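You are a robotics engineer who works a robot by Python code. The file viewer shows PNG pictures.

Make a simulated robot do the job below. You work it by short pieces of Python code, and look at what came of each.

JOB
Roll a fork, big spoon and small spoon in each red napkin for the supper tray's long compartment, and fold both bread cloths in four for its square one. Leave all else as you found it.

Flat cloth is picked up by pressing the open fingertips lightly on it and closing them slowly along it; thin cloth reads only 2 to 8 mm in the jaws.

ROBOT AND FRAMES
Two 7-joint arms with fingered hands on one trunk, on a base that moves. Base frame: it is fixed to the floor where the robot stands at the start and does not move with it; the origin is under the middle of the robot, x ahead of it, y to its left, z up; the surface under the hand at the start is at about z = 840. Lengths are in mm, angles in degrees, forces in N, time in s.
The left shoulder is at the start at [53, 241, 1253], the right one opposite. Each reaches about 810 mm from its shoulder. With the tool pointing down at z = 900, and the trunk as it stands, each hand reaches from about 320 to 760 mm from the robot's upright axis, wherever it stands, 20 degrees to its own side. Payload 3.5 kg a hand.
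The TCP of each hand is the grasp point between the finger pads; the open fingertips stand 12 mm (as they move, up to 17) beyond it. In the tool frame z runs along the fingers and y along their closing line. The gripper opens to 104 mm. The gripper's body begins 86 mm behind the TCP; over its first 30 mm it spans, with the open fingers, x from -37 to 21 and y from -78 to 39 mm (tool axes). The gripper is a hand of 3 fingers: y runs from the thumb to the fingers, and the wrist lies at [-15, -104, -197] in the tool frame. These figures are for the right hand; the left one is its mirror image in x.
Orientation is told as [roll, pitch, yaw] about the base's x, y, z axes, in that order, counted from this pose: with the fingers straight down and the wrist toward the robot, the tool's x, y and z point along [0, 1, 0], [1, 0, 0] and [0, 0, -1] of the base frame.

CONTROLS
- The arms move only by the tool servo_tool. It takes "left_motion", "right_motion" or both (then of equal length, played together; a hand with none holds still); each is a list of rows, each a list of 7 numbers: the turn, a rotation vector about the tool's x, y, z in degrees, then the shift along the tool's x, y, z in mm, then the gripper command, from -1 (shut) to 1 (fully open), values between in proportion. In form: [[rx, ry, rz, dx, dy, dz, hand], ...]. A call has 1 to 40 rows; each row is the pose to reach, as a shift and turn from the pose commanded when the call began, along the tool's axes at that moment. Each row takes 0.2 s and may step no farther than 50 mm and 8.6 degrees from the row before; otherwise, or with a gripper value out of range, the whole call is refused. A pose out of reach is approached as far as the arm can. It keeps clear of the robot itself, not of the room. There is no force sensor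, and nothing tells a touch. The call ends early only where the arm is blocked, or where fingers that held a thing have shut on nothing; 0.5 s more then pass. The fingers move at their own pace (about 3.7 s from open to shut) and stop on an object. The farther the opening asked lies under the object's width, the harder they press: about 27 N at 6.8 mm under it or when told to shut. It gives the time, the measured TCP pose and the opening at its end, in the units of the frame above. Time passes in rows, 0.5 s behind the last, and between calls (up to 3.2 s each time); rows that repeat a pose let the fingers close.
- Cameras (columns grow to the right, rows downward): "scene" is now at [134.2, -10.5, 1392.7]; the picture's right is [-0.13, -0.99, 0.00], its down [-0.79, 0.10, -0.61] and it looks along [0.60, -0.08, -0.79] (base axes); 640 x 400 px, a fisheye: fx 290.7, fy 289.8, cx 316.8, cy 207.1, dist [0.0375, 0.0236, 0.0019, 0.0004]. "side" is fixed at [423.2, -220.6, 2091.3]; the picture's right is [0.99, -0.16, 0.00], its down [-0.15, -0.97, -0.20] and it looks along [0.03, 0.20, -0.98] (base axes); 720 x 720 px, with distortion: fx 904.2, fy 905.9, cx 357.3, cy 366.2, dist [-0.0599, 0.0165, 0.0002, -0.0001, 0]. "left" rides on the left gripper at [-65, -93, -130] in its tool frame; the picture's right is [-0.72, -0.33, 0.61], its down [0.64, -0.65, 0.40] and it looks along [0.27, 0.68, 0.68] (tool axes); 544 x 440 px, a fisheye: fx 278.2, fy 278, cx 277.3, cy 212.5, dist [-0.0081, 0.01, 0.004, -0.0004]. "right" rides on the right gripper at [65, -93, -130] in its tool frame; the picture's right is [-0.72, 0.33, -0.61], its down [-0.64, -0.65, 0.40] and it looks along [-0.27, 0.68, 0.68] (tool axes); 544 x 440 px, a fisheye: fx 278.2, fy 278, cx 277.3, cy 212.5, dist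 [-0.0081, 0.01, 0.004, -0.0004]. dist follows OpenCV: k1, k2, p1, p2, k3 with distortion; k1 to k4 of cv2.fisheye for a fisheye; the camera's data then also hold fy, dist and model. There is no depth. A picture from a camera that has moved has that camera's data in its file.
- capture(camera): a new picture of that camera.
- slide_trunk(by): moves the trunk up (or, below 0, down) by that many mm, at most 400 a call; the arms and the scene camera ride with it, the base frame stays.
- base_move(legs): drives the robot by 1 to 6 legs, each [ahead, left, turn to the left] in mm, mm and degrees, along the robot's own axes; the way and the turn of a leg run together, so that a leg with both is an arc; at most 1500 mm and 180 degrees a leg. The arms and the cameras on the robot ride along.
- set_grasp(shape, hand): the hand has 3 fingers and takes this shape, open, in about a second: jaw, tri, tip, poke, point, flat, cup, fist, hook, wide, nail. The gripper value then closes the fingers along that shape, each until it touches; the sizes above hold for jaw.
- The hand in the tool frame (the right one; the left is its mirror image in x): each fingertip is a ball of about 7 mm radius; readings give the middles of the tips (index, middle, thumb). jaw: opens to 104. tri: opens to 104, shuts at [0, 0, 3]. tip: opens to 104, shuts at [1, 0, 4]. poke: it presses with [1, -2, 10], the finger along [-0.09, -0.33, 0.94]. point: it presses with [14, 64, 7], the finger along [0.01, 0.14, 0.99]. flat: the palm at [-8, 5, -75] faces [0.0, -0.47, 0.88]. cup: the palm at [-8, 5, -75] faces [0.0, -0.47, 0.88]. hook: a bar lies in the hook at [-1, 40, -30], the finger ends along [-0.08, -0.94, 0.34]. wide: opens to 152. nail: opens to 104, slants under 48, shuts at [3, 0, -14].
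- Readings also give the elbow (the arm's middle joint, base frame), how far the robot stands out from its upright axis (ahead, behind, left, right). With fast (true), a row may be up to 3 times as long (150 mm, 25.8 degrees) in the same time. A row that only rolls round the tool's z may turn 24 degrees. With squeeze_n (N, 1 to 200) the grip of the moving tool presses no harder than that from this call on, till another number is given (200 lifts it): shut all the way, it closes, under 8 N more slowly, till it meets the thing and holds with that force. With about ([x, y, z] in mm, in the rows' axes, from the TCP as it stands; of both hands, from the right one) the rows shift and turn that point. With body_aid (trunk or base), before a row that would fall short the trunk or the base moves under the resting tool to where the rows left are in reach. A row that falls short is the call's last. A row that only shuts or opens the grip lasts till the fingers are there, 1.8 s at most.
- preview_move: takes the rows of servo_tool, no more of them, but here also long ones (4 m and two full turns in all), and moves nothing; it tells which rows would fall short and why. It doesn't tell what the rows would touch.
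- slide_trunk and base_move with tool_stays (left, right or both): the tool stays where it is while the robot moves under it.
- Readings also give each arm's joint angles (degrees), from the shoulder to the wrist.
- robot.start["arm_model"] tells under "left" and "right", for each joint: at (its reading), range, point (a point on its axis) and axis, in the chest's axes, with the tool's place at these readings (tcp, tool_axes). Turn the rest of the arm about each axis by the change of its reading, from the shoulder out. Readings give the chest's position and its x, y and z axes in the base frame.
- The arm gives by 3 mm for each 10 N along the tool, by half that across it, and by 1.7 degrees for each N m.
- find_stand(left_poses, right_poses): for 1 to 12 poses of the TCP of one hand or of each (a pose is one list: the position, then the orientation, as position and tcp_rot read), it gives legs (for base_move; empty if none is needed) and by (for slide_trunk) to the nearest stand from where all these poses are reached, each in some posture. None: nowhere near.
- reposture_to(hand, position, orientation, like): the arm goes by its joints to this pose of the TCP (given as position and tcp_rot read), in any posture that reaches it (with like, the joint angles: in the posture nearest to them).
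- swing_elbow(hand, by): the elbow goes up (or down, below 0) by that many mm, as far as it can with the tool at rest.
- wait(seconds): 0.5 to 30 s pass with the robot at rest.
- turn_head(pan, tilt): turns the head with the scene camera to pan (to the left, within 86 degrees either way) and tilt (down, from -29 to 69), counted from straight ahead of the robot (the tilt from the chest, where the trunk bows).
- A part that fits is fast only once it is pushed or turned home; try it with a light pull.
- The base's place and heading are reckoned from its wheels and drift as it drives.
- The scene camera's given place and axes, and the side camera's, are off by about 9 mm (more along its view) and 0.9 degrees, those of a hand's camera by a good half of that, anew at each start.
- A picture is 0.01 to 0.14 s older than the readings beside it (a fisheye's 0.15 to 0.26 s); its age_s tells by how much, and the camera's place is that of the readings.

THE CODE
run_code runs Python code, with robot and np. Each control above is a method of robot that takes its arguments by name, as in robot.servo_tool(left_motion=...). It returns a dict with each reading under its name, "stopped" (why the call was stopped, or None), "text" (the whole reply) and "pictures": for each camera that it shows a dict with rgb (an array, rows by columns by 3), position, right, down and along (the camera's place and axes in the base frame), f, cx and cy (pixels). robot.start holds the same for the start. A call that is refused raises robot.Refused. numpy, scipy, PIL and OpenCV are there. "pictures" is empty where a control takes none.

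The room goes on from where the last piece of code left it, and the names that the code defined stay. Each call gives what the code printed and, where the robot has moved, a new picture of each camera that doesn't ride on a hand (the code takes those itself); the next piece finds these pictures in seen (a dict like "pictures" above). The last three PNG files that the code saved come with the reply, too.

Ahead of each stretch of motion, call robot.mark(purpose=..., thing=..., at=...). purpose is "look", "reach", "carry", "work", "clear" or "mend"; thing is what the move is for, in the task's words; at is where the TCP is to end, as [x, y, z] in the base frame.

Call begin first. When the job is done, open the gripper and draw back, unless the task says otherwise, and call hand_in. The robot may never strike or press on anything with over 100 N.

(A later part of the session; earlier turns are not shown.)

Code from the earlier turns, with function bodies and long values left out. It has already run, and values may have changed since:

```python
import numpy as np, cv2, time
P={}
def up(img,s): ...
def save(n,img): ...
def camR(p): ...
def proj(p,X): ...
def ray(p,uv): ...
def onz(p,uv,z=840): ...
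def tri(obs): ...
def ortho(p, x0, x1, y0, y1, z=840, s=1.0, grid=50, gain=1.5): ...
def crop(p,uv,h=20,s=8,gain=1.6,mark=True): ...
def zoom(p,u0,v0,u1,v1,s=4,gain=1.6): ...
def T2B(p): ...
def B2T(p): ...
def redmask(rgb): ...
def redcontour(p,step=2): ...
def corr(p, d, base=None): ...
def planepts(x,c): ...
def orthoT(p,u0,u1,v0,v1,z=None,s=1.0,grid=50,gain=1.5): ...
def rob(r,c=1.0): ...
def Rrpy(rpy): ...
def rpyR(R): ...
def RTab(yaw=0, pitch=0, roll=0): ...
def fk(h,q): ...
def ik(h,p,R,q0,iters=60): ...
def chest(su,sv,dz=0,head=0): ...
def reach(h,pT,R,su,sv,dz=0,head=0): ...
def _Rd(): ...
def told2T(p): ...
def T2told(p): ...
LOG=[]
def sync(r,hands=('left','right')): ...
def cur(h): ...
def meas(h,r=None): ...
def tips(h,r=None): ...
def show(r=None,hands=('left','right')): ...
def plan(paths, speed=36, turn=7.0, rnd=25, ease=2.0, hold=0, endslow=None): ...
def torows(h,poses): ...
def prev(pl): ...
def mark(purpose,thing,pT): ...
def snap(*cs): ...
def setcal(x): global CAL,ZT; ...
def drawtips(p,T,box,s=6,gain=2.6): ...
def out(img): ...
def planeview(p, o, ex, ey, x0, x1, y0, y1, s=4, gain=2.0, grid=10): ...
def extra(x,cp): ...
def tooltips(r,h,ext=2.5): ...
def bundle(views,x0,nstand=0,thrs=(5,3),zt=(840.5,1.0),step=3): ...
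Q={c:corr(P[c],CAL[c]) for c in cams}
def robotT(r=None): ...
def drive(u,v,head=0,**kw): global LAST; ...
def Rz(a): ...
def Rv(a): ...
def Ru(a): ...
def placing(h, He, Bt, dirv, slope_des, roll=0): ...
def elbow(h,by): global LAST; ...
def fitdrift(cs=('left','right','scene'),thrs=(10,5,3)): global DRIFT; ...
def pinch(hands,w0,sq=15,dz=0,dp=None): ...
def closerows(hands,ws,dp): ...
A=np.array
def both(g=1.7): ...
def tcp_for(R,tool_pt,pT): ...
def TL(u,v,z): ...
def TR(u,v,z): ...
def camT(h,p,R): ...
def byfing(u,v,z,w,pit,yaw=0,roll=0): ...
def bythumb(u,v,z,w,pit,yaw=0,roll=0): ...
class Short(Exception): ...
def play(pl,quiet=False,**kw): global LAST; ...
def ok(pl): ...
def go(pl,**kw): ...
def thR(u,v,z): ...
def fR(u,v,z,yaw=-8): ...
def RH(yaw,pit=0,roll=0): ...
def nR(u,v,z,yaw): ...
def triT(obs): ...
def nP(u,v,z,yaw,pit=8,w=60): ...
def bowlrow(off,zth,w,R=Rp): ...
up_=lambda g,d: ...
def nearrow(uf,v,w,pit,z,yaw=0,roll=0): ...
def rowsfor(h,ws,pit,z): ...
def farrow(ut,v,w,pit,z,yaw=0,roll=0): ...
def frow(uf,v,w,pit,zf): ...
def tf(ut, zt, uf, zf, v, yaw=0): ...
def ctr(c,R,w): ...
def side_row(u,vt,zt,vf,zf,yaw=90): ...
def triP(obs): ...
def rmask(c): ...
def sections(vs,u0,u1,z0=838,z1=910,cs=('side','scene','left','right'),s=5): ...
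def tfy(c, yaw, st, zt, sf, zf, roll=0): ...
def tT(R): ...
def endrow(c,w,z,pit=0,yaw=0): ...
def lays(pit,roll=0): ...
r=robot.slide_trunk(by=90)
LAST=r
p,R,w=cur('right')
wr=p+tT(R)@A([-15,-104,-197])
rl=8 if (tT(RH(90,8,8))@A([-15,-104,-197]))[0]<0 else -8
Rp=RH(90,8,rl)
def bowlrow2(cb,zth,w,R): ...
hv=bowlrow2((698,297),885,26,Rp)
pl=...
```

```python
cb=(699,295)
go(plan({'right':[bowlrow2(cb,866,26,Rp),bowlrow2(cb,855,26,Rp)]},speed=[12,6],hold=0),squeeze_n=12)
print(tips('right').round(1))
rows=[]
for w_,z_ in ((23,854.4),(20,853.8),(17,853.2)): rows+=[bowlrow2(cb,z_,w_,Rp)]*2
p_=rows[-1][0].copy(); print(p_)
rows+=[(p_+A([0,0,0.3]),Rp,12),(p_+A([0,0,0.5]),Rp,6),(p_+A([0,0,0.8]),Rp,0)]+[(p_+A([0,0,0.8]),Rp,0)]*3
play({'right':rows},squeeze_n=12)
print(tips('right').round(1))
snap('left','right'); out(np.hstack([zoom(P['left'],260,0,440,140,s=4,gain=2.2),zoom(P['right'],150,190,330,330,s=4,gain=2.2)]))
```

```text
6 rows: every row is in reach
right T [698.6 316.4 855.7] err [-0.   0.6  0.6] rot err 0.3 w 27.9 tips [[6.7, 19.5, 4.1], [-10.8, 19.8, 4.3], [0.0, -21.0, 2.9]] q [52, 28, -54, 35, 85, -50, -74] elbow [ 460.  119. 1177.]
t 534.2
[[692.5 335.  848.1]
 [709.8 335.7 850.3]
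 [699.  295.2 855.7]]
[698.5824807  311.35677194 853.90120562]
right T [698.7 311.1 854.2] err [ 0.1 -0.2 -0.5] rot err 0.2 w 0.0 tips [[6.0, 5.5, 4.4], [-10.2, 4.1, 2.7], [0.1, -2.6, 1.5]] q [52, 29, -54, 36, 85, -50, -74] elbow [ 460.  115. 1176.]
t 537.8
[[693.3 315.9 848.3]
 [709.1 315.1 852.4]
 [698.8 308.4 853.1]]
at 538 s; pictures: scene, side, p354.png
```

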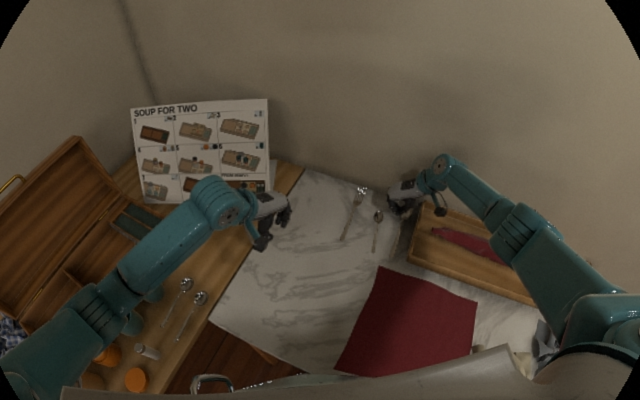

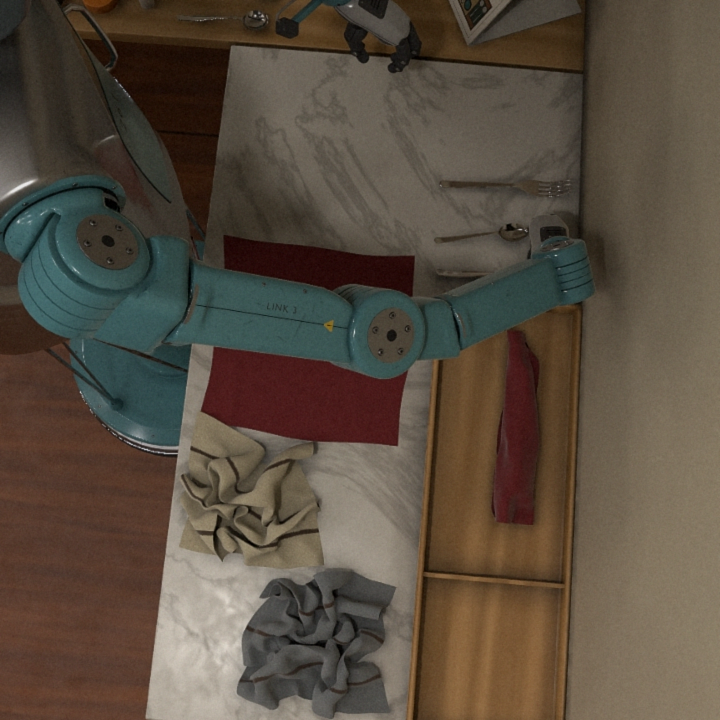

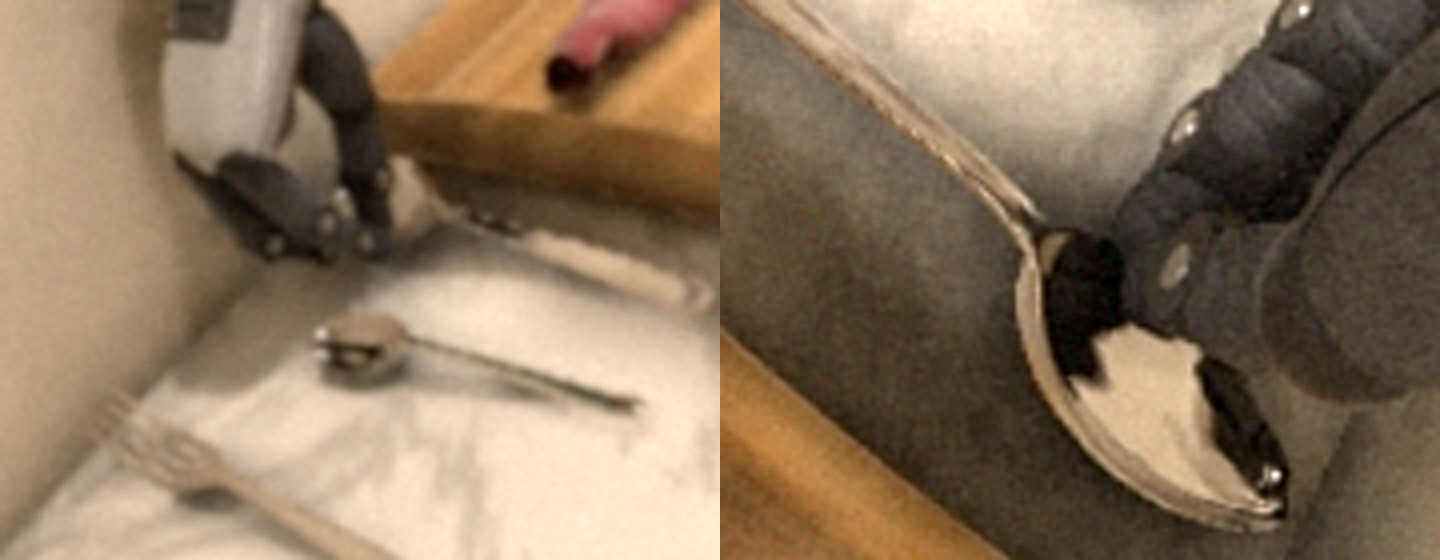

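```python
p,R,w=cur('right')
mark('carry','second big spoon',(419,116,865))
go(plan({'right':[(p+A([0,0,16]),R,0)]},speed=6))
snap('left','right'); out(np.hstack([zoom(P['left'],260,0,440,140,s=4,gain=2.2),zoom(P['right'],150,190,330,330,s=4,gain=2.2)])); both(2)
```

```text
5 rows: every row is in reach
STOPPED: stopped in row 5 (right hand): the held thing left the tool; the commanded pose is now the measured one
right T [698.9 310.4 870.1] err [ 0.4 -1.  -0.6] rot err 0.2 w 0.0 tips [[6.0, 5.5, 4.4], [-11.2, 4.1, 4.3], [-0.8, -3.2, 2.6]] q [52, 32, -54, 42, 84, -51, -69] elbow [ 462.  100. 1180.]
t 539.3
STOPPED stopped in row 5 (right hand): the held thing left the tool; the commanded pose is now the measured one []
Traceback (most recent call last):
  File "code238", line 3, in <module>
    go(plan({'right':[(p+A([0,0,16]),R,0)]},speed=6))
    ~~^^^^^^^^^^^^^^^^^^^^^^^^^^^^^^^^^^^^^^^^^^^^^^^
  File "code107", line 10, in go
    return play(pl,**kw)
  File "code106", line 12, in play
    show(r,tuple(pl)); print('STOPPED',r['stopped'],short); sync(r,tuple(pl)); raise Short()
                                                                               ^^^^^^^^^^^^^
Short
at 539 s; pictures: scene, side
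```

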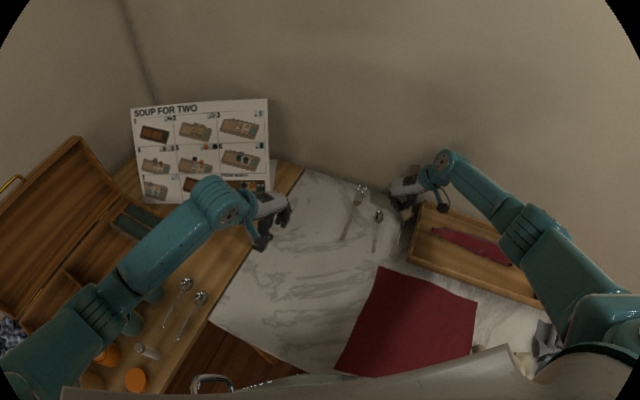

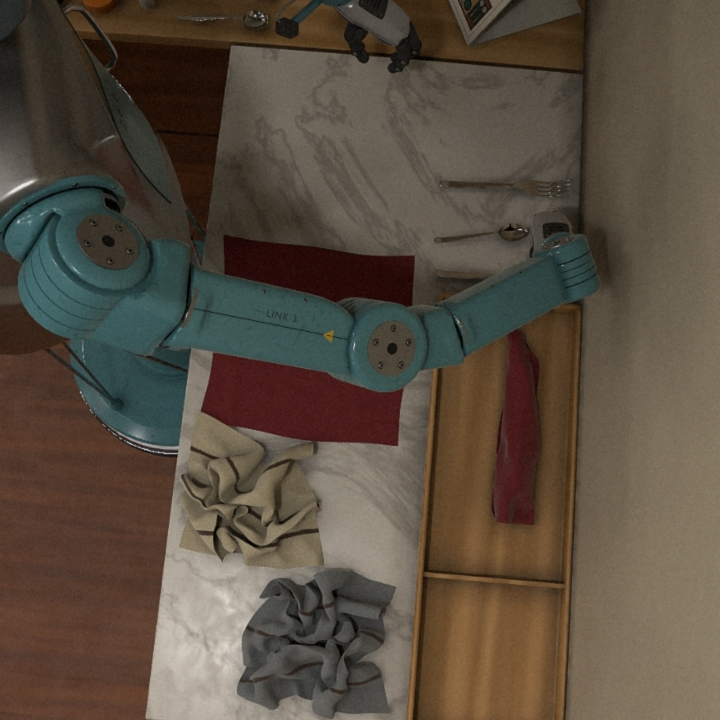

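```python
snap('left','right','scene','side'); both(2)
out(np.hstack([orthoT(Q[c_],640,770,250,350,z=851,s=5,grid=10,gain=2.2) for c_ in ('right','left','scene')]))
for r in LOG:
    if 'right_position' in r and 373<r['t']<380:
        p=told2T(r['right_position']); print(round(r['t'],1),p.round(1),np.round(r['right_tcp_rot'],1),r['right_width'],r['right_fingertips'])
import linecache
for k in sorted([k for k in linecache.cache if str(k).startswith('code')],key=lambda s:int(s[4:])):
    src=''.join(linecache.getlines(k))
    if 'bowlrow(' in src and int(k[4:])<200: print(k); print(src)
```

```text
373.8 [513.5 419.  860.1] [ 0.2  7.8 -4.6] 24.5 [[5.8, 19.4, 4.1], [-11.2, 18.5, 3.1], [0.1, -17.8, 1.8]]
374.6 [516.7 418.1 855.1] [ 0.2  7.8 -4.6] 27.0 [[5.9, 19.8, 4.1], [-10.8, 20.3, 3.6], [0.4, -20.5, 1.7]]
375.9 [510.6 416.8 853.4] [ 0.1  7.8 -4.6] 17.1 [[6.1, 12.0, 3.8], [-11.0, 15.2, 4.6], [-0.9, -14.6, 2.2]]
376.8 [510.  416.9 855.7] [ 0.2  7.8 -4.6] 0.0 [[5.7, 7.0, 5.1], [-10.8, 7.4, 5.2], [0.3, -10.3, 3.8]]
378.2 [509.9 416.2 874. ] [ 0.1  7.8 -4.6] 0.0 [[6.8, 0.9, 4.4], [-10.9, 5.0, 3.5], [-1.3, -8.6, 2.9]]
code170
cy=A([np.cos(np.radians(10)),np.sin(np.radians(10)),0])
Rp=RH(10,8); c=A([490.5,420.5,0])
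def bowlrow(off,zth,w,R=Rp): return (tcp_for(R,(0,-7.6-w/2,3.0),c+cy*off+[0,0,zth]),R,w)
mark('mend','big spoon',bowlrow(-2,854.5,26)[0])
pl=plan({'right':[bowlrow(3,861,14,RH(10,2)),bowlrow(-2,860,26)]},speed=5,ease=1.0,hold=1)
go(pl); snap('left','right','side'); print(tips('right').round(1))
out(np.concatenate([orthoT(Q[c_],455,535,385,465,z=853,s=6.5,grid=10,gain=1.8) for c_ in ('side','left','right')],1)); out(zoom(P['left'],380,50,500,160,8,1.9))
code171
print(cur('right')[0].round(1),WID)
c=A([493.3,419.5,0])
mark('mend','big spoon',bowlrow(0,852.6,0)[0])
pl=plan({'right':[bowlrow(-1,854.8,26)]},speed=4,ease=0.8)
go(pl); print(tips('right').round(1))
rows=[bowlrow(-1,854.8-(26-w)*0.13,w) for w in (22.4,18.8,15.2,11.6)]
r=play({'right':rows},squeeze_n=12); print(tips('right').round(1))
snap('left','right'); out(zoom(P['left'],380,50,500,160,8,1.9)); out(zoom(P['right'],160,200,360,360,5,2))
at 539 s; pictures: p355.png, p356.png
```

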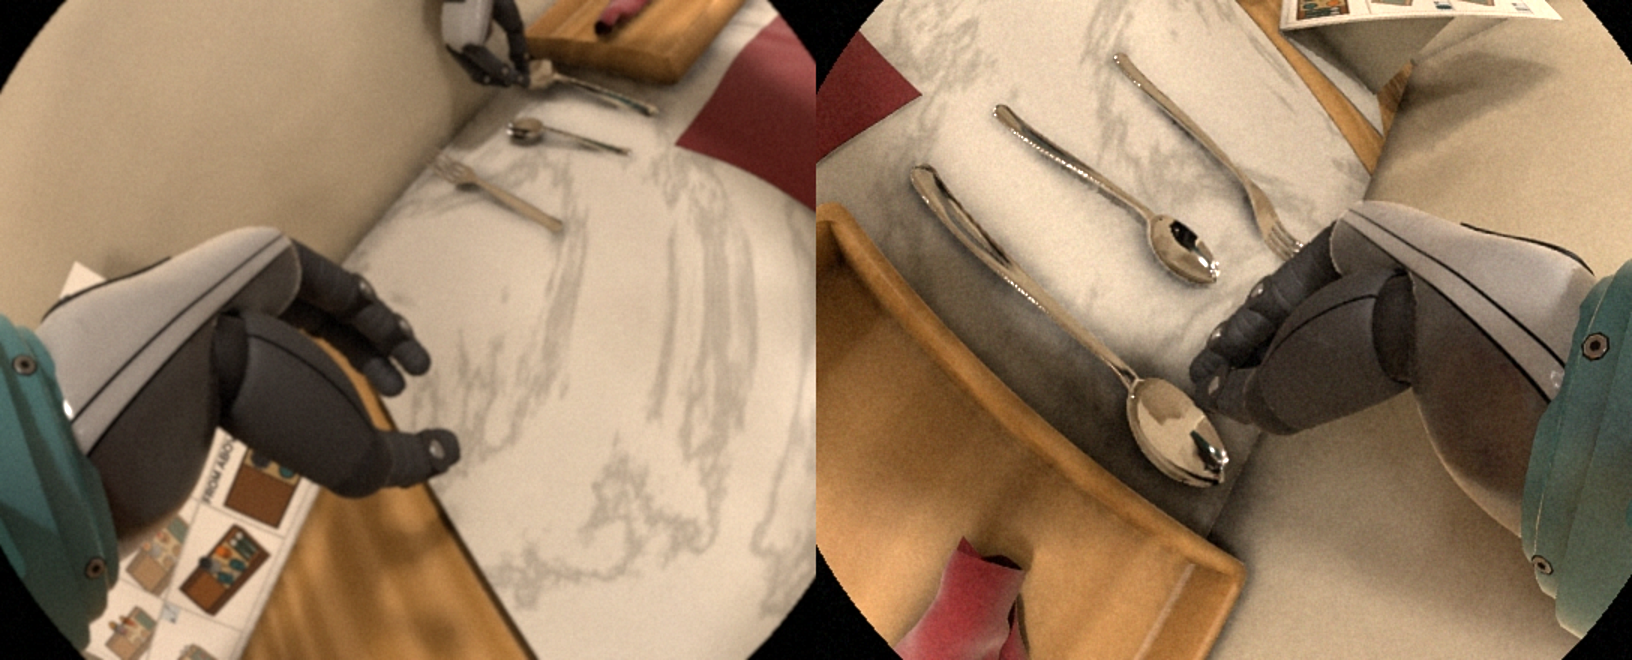

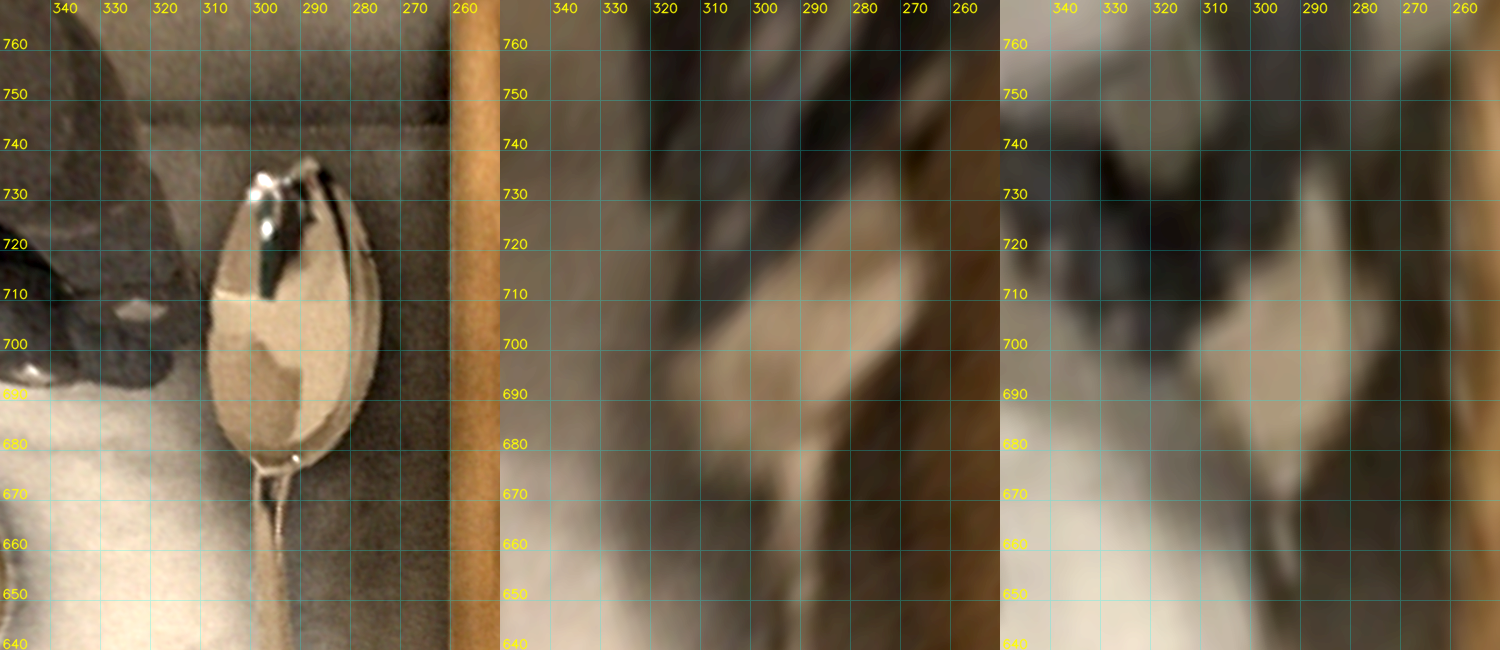

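```python
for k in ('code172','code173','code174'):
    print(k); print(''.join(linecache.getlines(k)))
snap('right','left')
out(np.hstack([orthoT(Q[c_],640,770,250,350,z=851,s=5,grid=10,gain=2.2) for c_ in ('right','left')]))
```

```text
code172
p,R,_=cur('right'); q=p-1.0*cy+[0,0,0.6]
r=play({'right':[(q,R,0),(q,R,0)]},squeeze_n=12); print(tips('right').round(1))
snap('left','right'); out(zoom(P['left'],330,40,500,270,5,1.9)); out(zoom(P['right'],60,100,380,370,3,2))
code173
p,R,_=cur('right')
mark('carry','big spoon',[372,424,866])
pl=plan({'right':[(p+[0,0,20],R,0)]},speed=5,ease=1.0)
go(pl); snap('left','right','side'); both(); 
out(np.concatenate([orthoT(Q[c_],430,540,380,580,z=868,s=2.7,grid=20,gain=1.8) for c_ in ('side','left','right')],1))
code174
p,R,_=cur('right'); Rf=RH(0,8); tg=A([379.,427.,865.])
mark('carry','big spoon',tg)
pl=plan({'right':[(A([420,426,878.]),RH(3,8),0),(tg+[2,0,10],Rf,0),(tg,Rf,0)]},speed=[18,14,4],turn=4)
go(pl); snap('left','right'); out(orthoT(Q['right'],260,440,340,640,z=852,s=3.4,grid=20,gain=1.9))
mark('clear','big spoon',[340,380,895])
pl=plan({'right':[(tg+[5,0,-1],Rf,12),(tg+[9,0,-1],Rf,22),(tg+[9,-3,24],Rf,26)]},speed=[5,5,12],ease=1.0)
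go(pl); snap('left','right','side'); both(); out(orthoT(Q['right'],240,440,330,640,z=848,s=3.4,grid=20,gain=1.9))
at 539 s; pictures: p357.png
```

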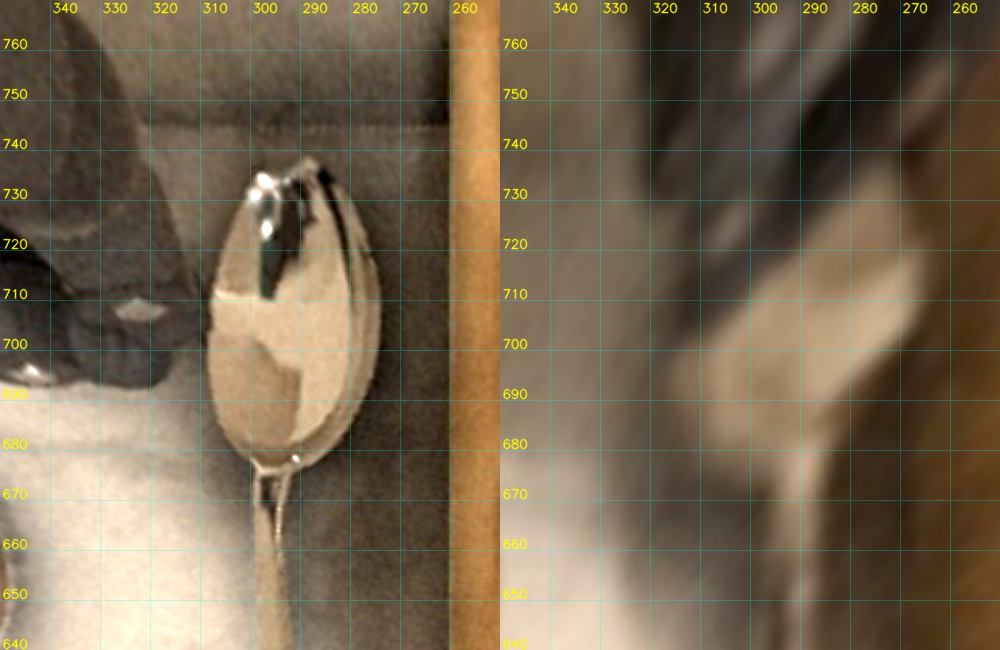

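```python
p,R,w=cur('right'); wr=p+tT(R)@A([-15,-104,-197]); print('wrist',wr.round(0),'housing',B2T(onz(Q['side'],[(599,280)],wr[2])[0]).round(0))
Rp=RH(90,9,-4); print((tT(Rp)@A([-15,-104,-197])).round(0))
cb=(698,294)
mark('mend','second big spoon',bowlrow2(cb,853,0,Rp)[0])
go(plan({'right':[bowlrow2(cb,864,26,Rp)]},speed=6,ease=1.0,hold=1),squeeze_n=12)
snap('left','right','side'); print(tips('right').round(1))
out(np.hstack([orthoT(Q[c_],640,770,250,350,z=851,s=5,grid=10,gain=2.2) for c_ in ('right','left')]))
```

```text
wrist [ 687.  234. 1080.] housing [ 725.  229. 1080.]
[  1. -72. 211.]
7 rows: every row is in reach
right T [698.2 315.9 863.7] err [ 0.4  1.1 -0. ] rot err 0.4 w 27.0 tips [[5.7, 20.1, 3.9], [-11.8, 19.3, 3.9], [-0.1, -20.4, 3.7]] q [56, 25, -53, 28, 86, -55, -75] elbow [ 465.  138. 1187.]
t 541.5
[[692.8 335.  856.3]
 [710.2 334.5 857.7]
 [698.6 295.1 863.3]]
at 542 s; pictures: scene, side, p358.png
```

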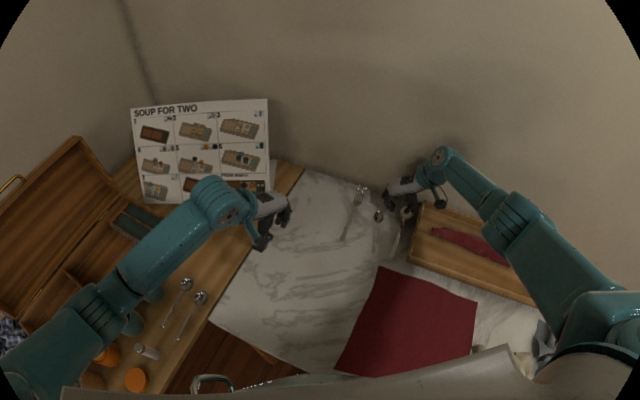

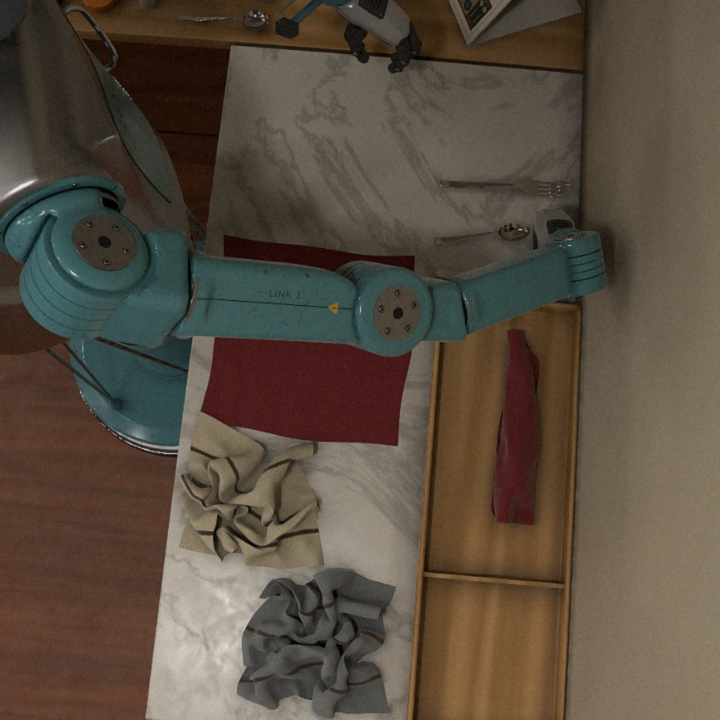

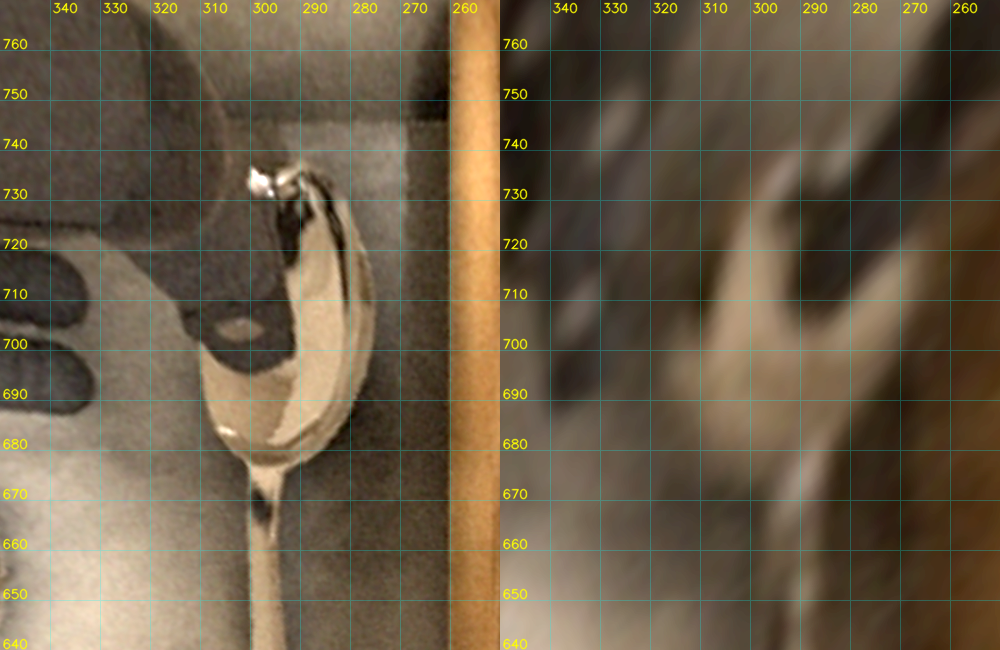

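```python
cs=(698,0)
def sp(vt,zt,vf,zf): return tfy(cs,90,vt-1,zt,vf-1,zf,roll=-4)
go(plan({'right':[sp(286.5,859,328,853.5),sp(286.5,850.6,328,847.9)]},speed=[6,4],turn=4,ease=1.0),squeeze_n=12)
print(tips('right').round(1))
rows=[]
for vf in (324,320,316.5): rows+=[sp(286.5,850.6,vf,847.7)]*2
play({'right':rows}); print(tips('right').round(1))
snap('left','right')
out(np.hstack([orthoT(Q[c_],640,770,250,350,z=851,s=5,grid=10,gain=2.2) for c_ in ('right','left')]))
out(np.hstack([zoom(P['left'],280,10,420,110,s=5,gain=2.2),zoom(P['right'],170,210,320,310,s=5,gain=2.2)]))
```

```text
5 rows: every row is in reach
right T [698.  307.8 855.4] err [0.2 1.1 2.6] rot err 0.3 w 28.5 tips [[6.7, 21.2, 4.0], [-11.8, 19.3, 3.9], [0.1, -22.4, 3.3]] q [53, 26, -47, 24, 92, -54, -86] elbow [ 462.  131. 1181.]
t 542.8
[[691.6 328.8 850. ]
 [710.1 326.9 851.5]
 [698.  285.2 853.1]]
right T [698.2 303.3 855.2] err [0.5 2.3 2.5] rot err 0.3 w 13.9 tips [[5.8, 10.5, 2.7], [-10.2, 11.7, 3.0], [0.7, -7.5, 1.4]] q [53, 27, -48, 26, 91, -54, -84] elbow [ 461.  126. 1180.]
t 544.4
[[692.7 313.6 851.4]
 [708.7 314.8 852.2]
 [697.6 295.7 854.2]]
at 544 s; pictures: scene, side, p359.png, p360.png
```

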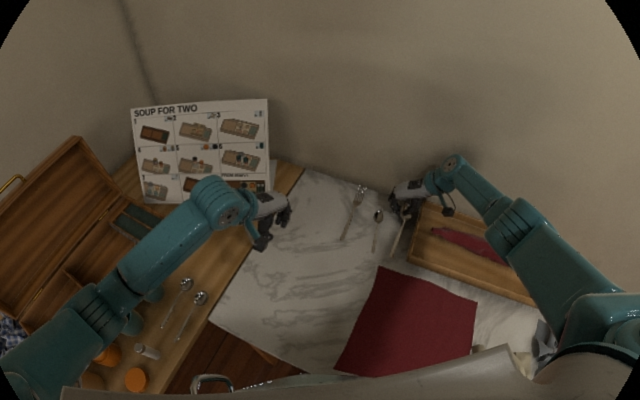

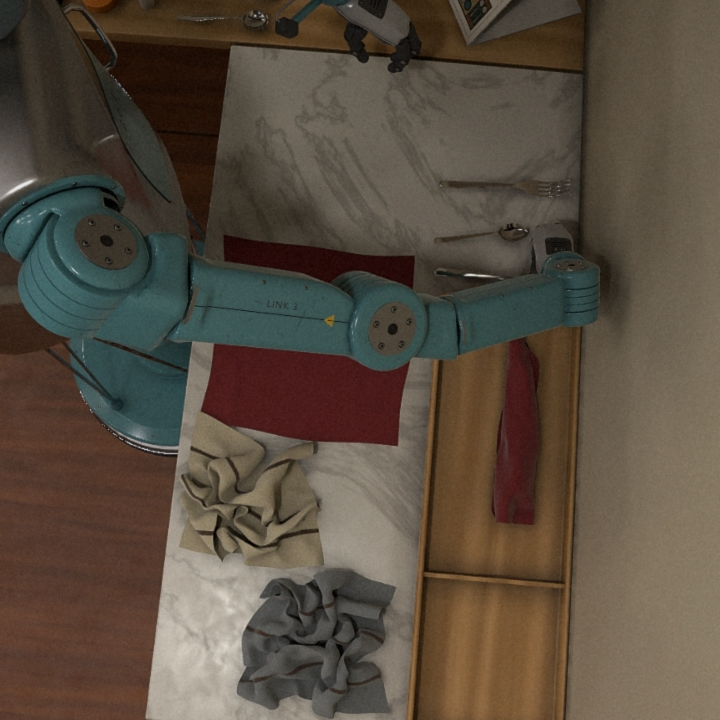

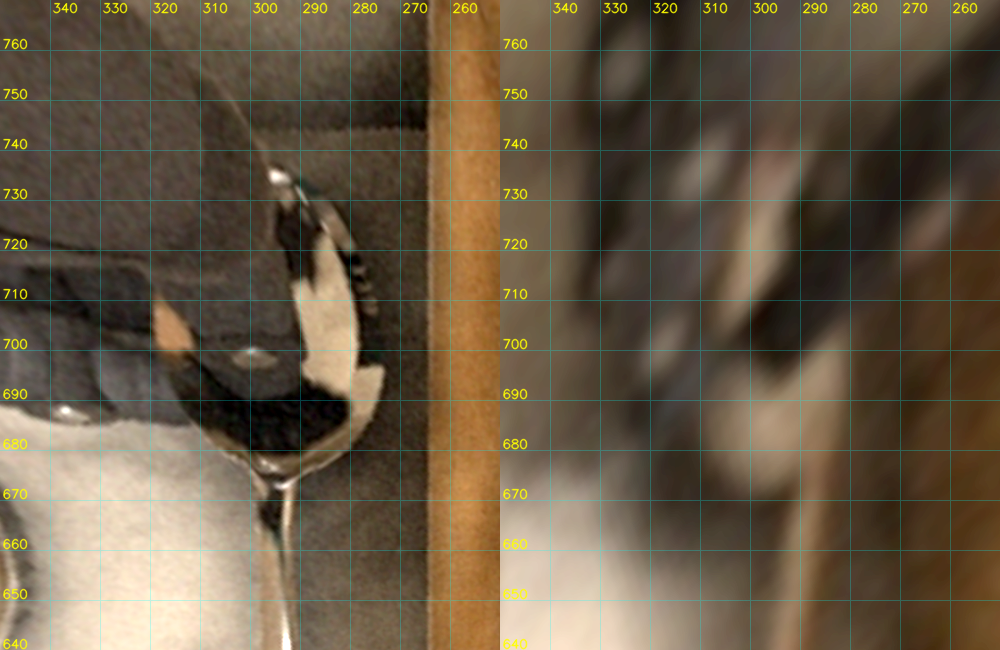

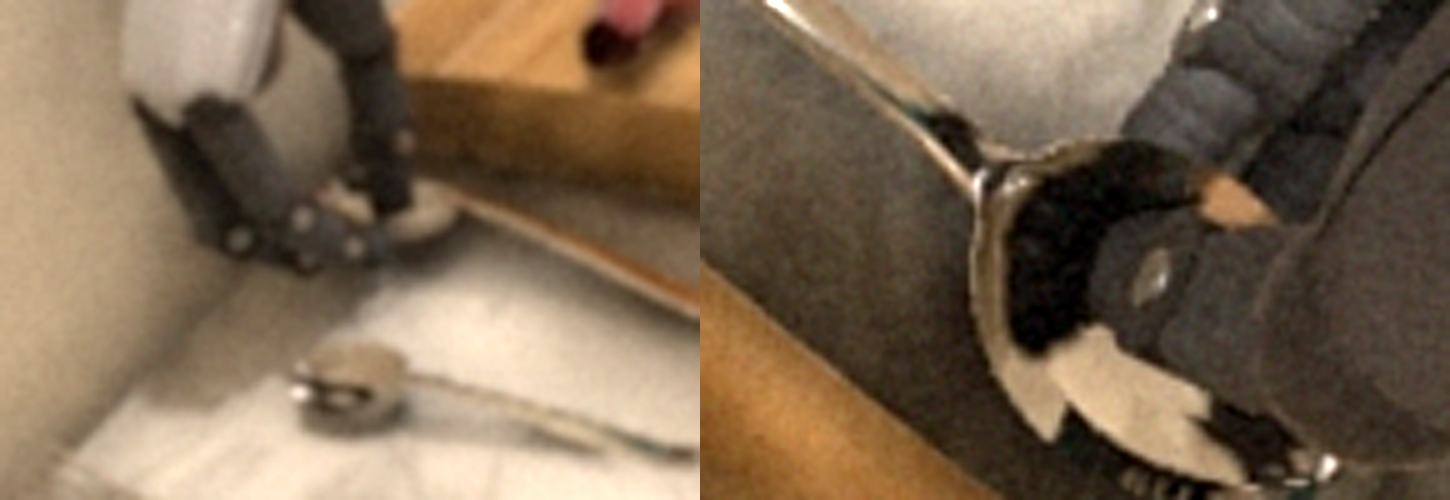

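```python
p,R,w=cur('right'); q=p+A([0,0.5,0.8])
play({'right':[(q,R,6),(q,R,0),(q,R,0)]},squeeze_n=12); print(tips('right').round(1))
mark('carry','second big spoon',(419,116,865))
go(plan({'right':[(q+A([-3,0,20]),R,0)]},speed=5,ease=1.0))
snap('left','right'); both(2)
```

```text
right T [698.5 302.6 856.1] err [0.8 1.  2.6] rot err 0.3 w 9.6 tips [[5.7, 9.9, 3.1], [-10.9, 10.5, 3.9], [0.0, -7.6, 1.3]] q [53, 27, -48, 27, 91, -54, -83] elbow [ 461.  124. 1179.]
t 545.9
[[693.1 312.2 852. ]
 [709.7 312.8 852.3]
 [698.6 294.9 855.3]]
6 rows: every row is in reach
right T [695.3 302.  873.5] err [0.6 0.4 0. ] rot err 0.3 w 4.7 tips [[6.5, 7.1, 2.6], [-10.7, 7.3, 3.0], [0.9, -6.3, 2.0]] q [50, 32, -49, 39, 89, -55, -75] elbow [ 461.   96. 1178.]
t 547.5
at 548 s; pictures: scene, side, p361.png
```

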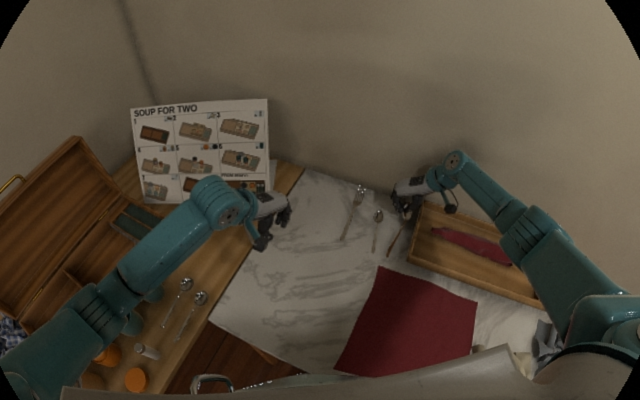

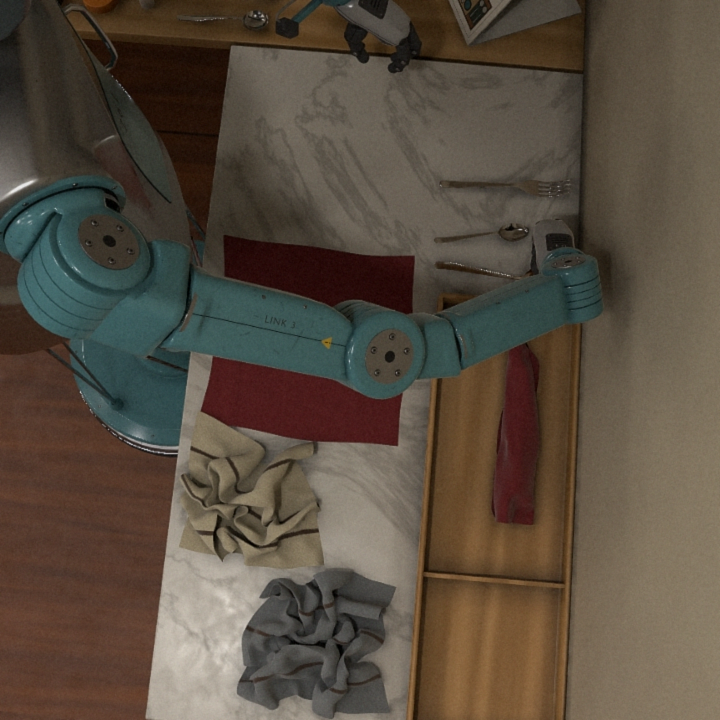

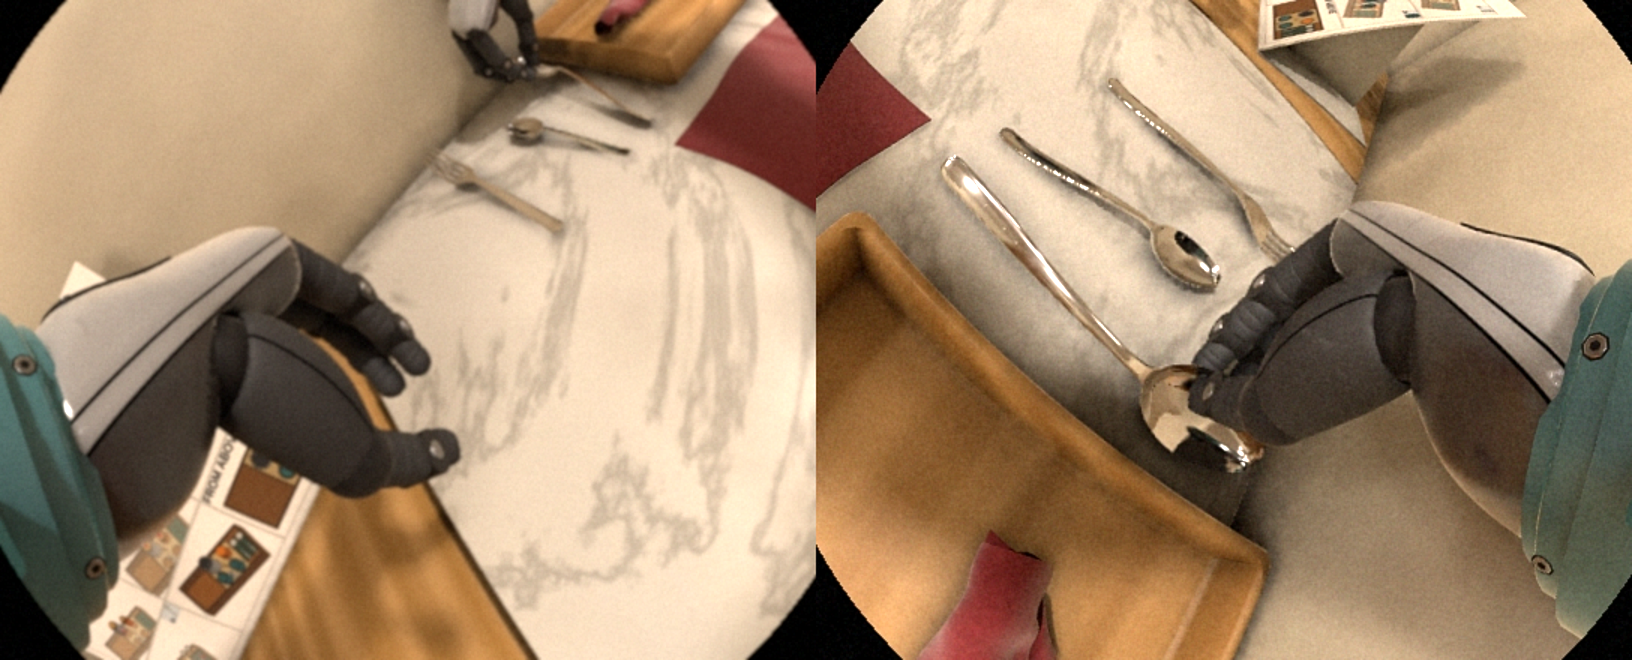

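```python
p,R,w=cur('right')
go(plan({'right':[(p+A([-8,2,24]),RH(90,9,0),0)]},speed=6,ease=1.5),squeeze_n=15)
snap('left','right','side'); both(2)
```

```text
6 rows: every row is in reach
right T [686.6 304.5 898. ] err [-0.1  1.   0.5] rot err 0.2 w 4.0 tips [[6.5, 7.1, 2.6], [-10.7, 7.3, 3.0], [-0.3, -4.8, 0.3]] q [54, 33, -53, 43, 84, -61, -64] elbow [ 470.   99. 1192.]
t 549.0
at 549 s; pictures: scene, side, p362.png
```

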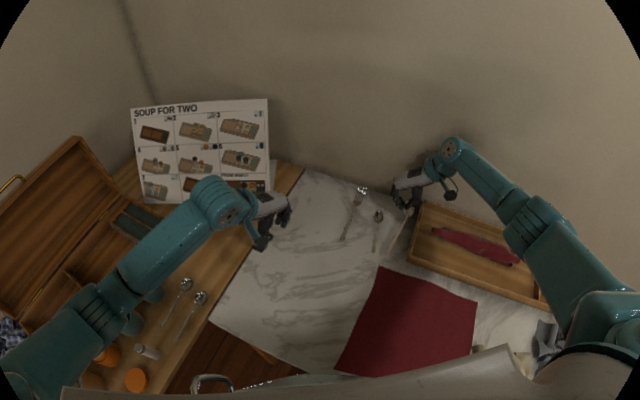

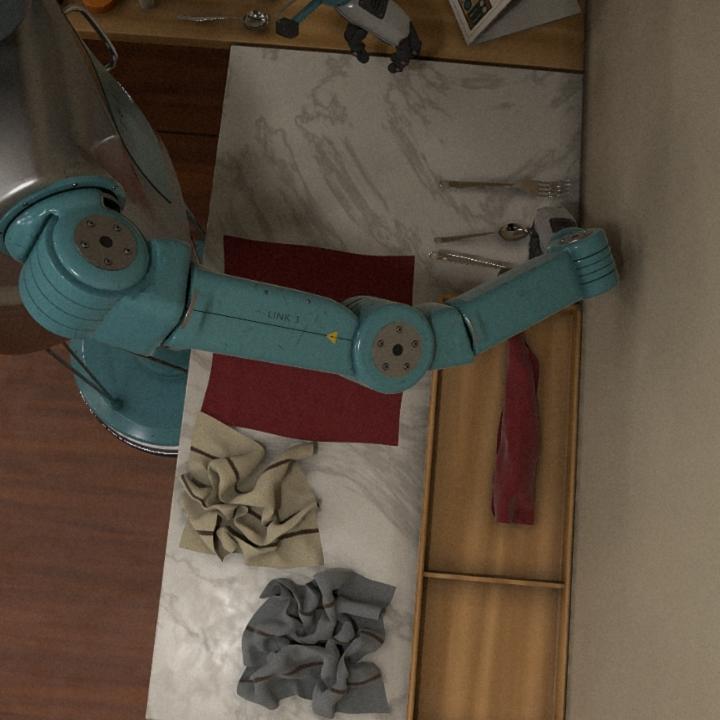

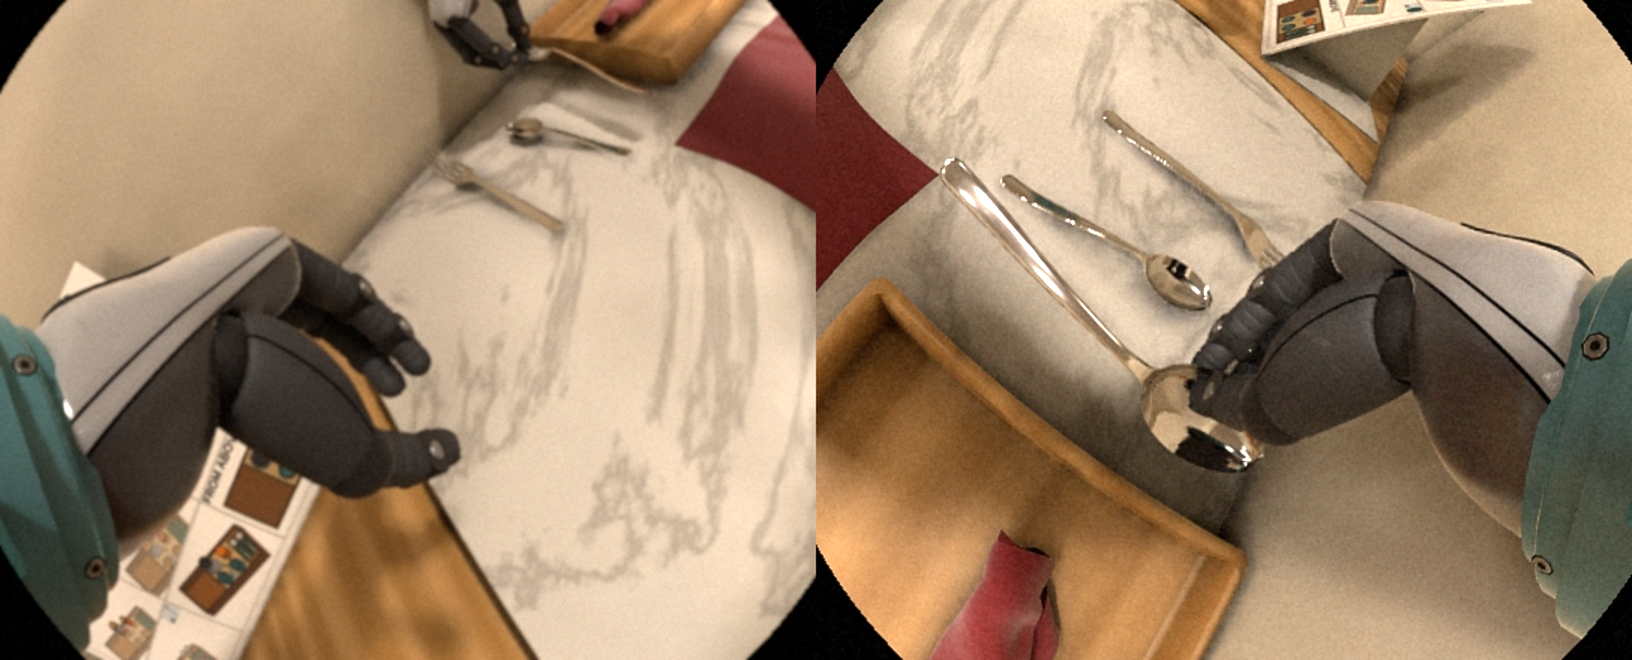

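```python
he,e=triP([('right',(88,108)),('left',(431,60.7)),('side',(429.5,254))]); print(he,e)
nk,e=triP([('right',(219.5,250)),('left',(368,34))]); print(nk,e)
p,R=meas('right',LAST); Tt=tT(R)
hT=Tt.T@(he-p); nT=Tt.T@(nk-p); print(hT.round(1),nT.round(1))
d=he-nk; print('yaw of handle',np.degrees(np.arctan2(d[1],d[0])),'slope',np.degrees(np.arctan2(d[2],np.hypot(*d[:2]))),np.linalg.norm(d))
out(orthoT(Q['side'],200,560,10,360,s=3,grid=50,gain=2))
```

```text
[535.  309.6 881.9] [1.6, 0.8, 1.3]
[659.6 291.6 888.9] [2.1, 2.1]
[151.6   7.2  14.9] [ 27.  -11.4  11. ]
yaw of handle 171.77978977661618 slope -3.1825159167279584 126.08790584350271
at 549 s; pictures: p363.png
```

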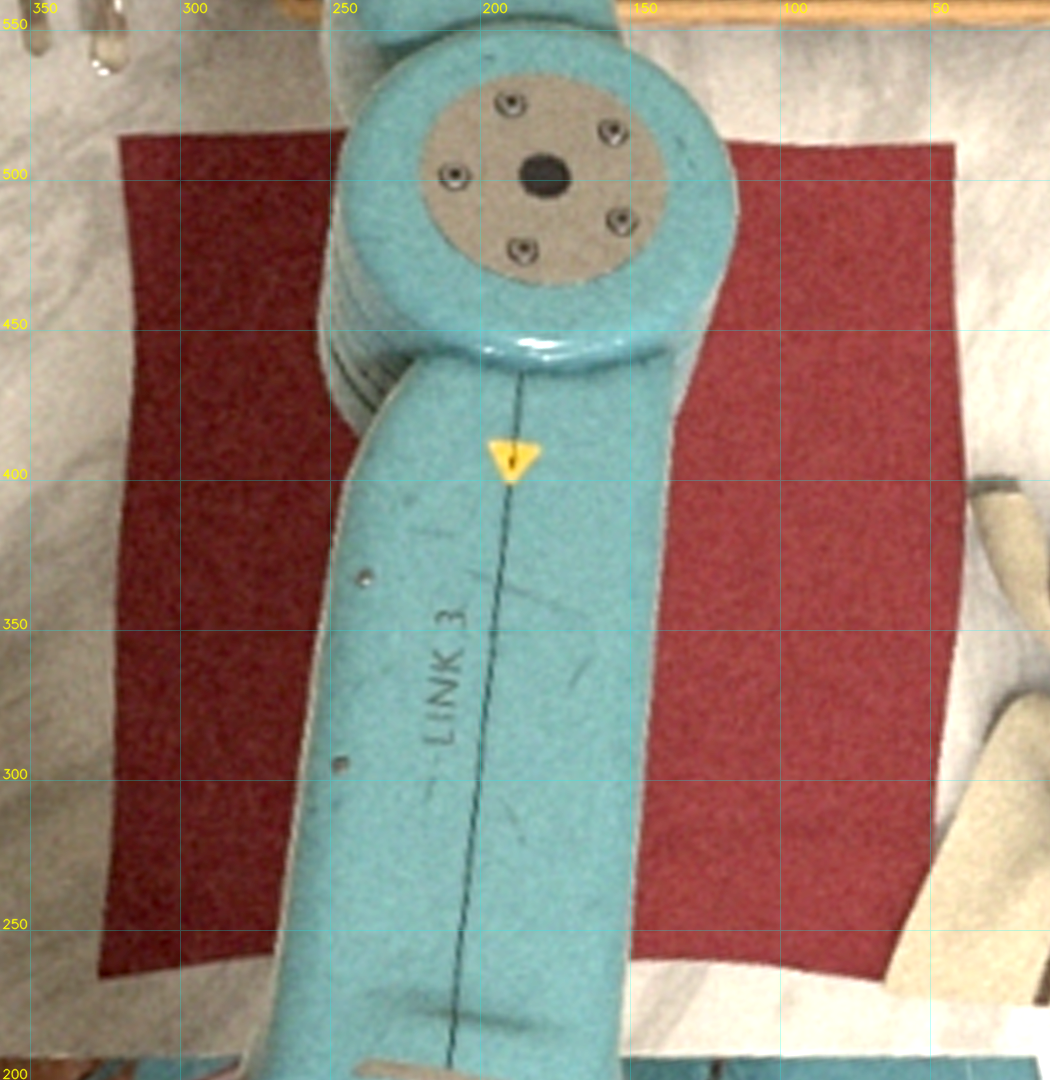

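```python
Rf=RH(8.2,14); tg=A([421,123,864.5])
mark('carry','second big spoon',tg)
pl=plan({'right':[((610,300,905),RH(72,9),0),((490,225,900),RH(35,11),0),(tg+[2,2,16],Rf,0),(tg,Rf,0)]},speed=[16,22,20,5],turn=5,ease=2.5)
go(pl); snap('left','right','side','scene'); both(2)
out(orthoT(Q['right'],320,480,40,320,z=848,s=4,grid=20,gain=2))
```

```text
25 rows: every row is in reach
right T [421.  123.3 864.7] err [-0.   0.3  0.2] rot err 0.3 w 1.6 tips [[6.5, 7.1, 2.6], [-11.2, 7.1, 3.7], [-0.1, -4.7, 2.1]] q [-6, 73, -49, 128, 9, -62, 95] elbow [ 359. -134. 1233.]
t 554.3
at 554 s; pictures: scene, side, p364.png, p365.png
```

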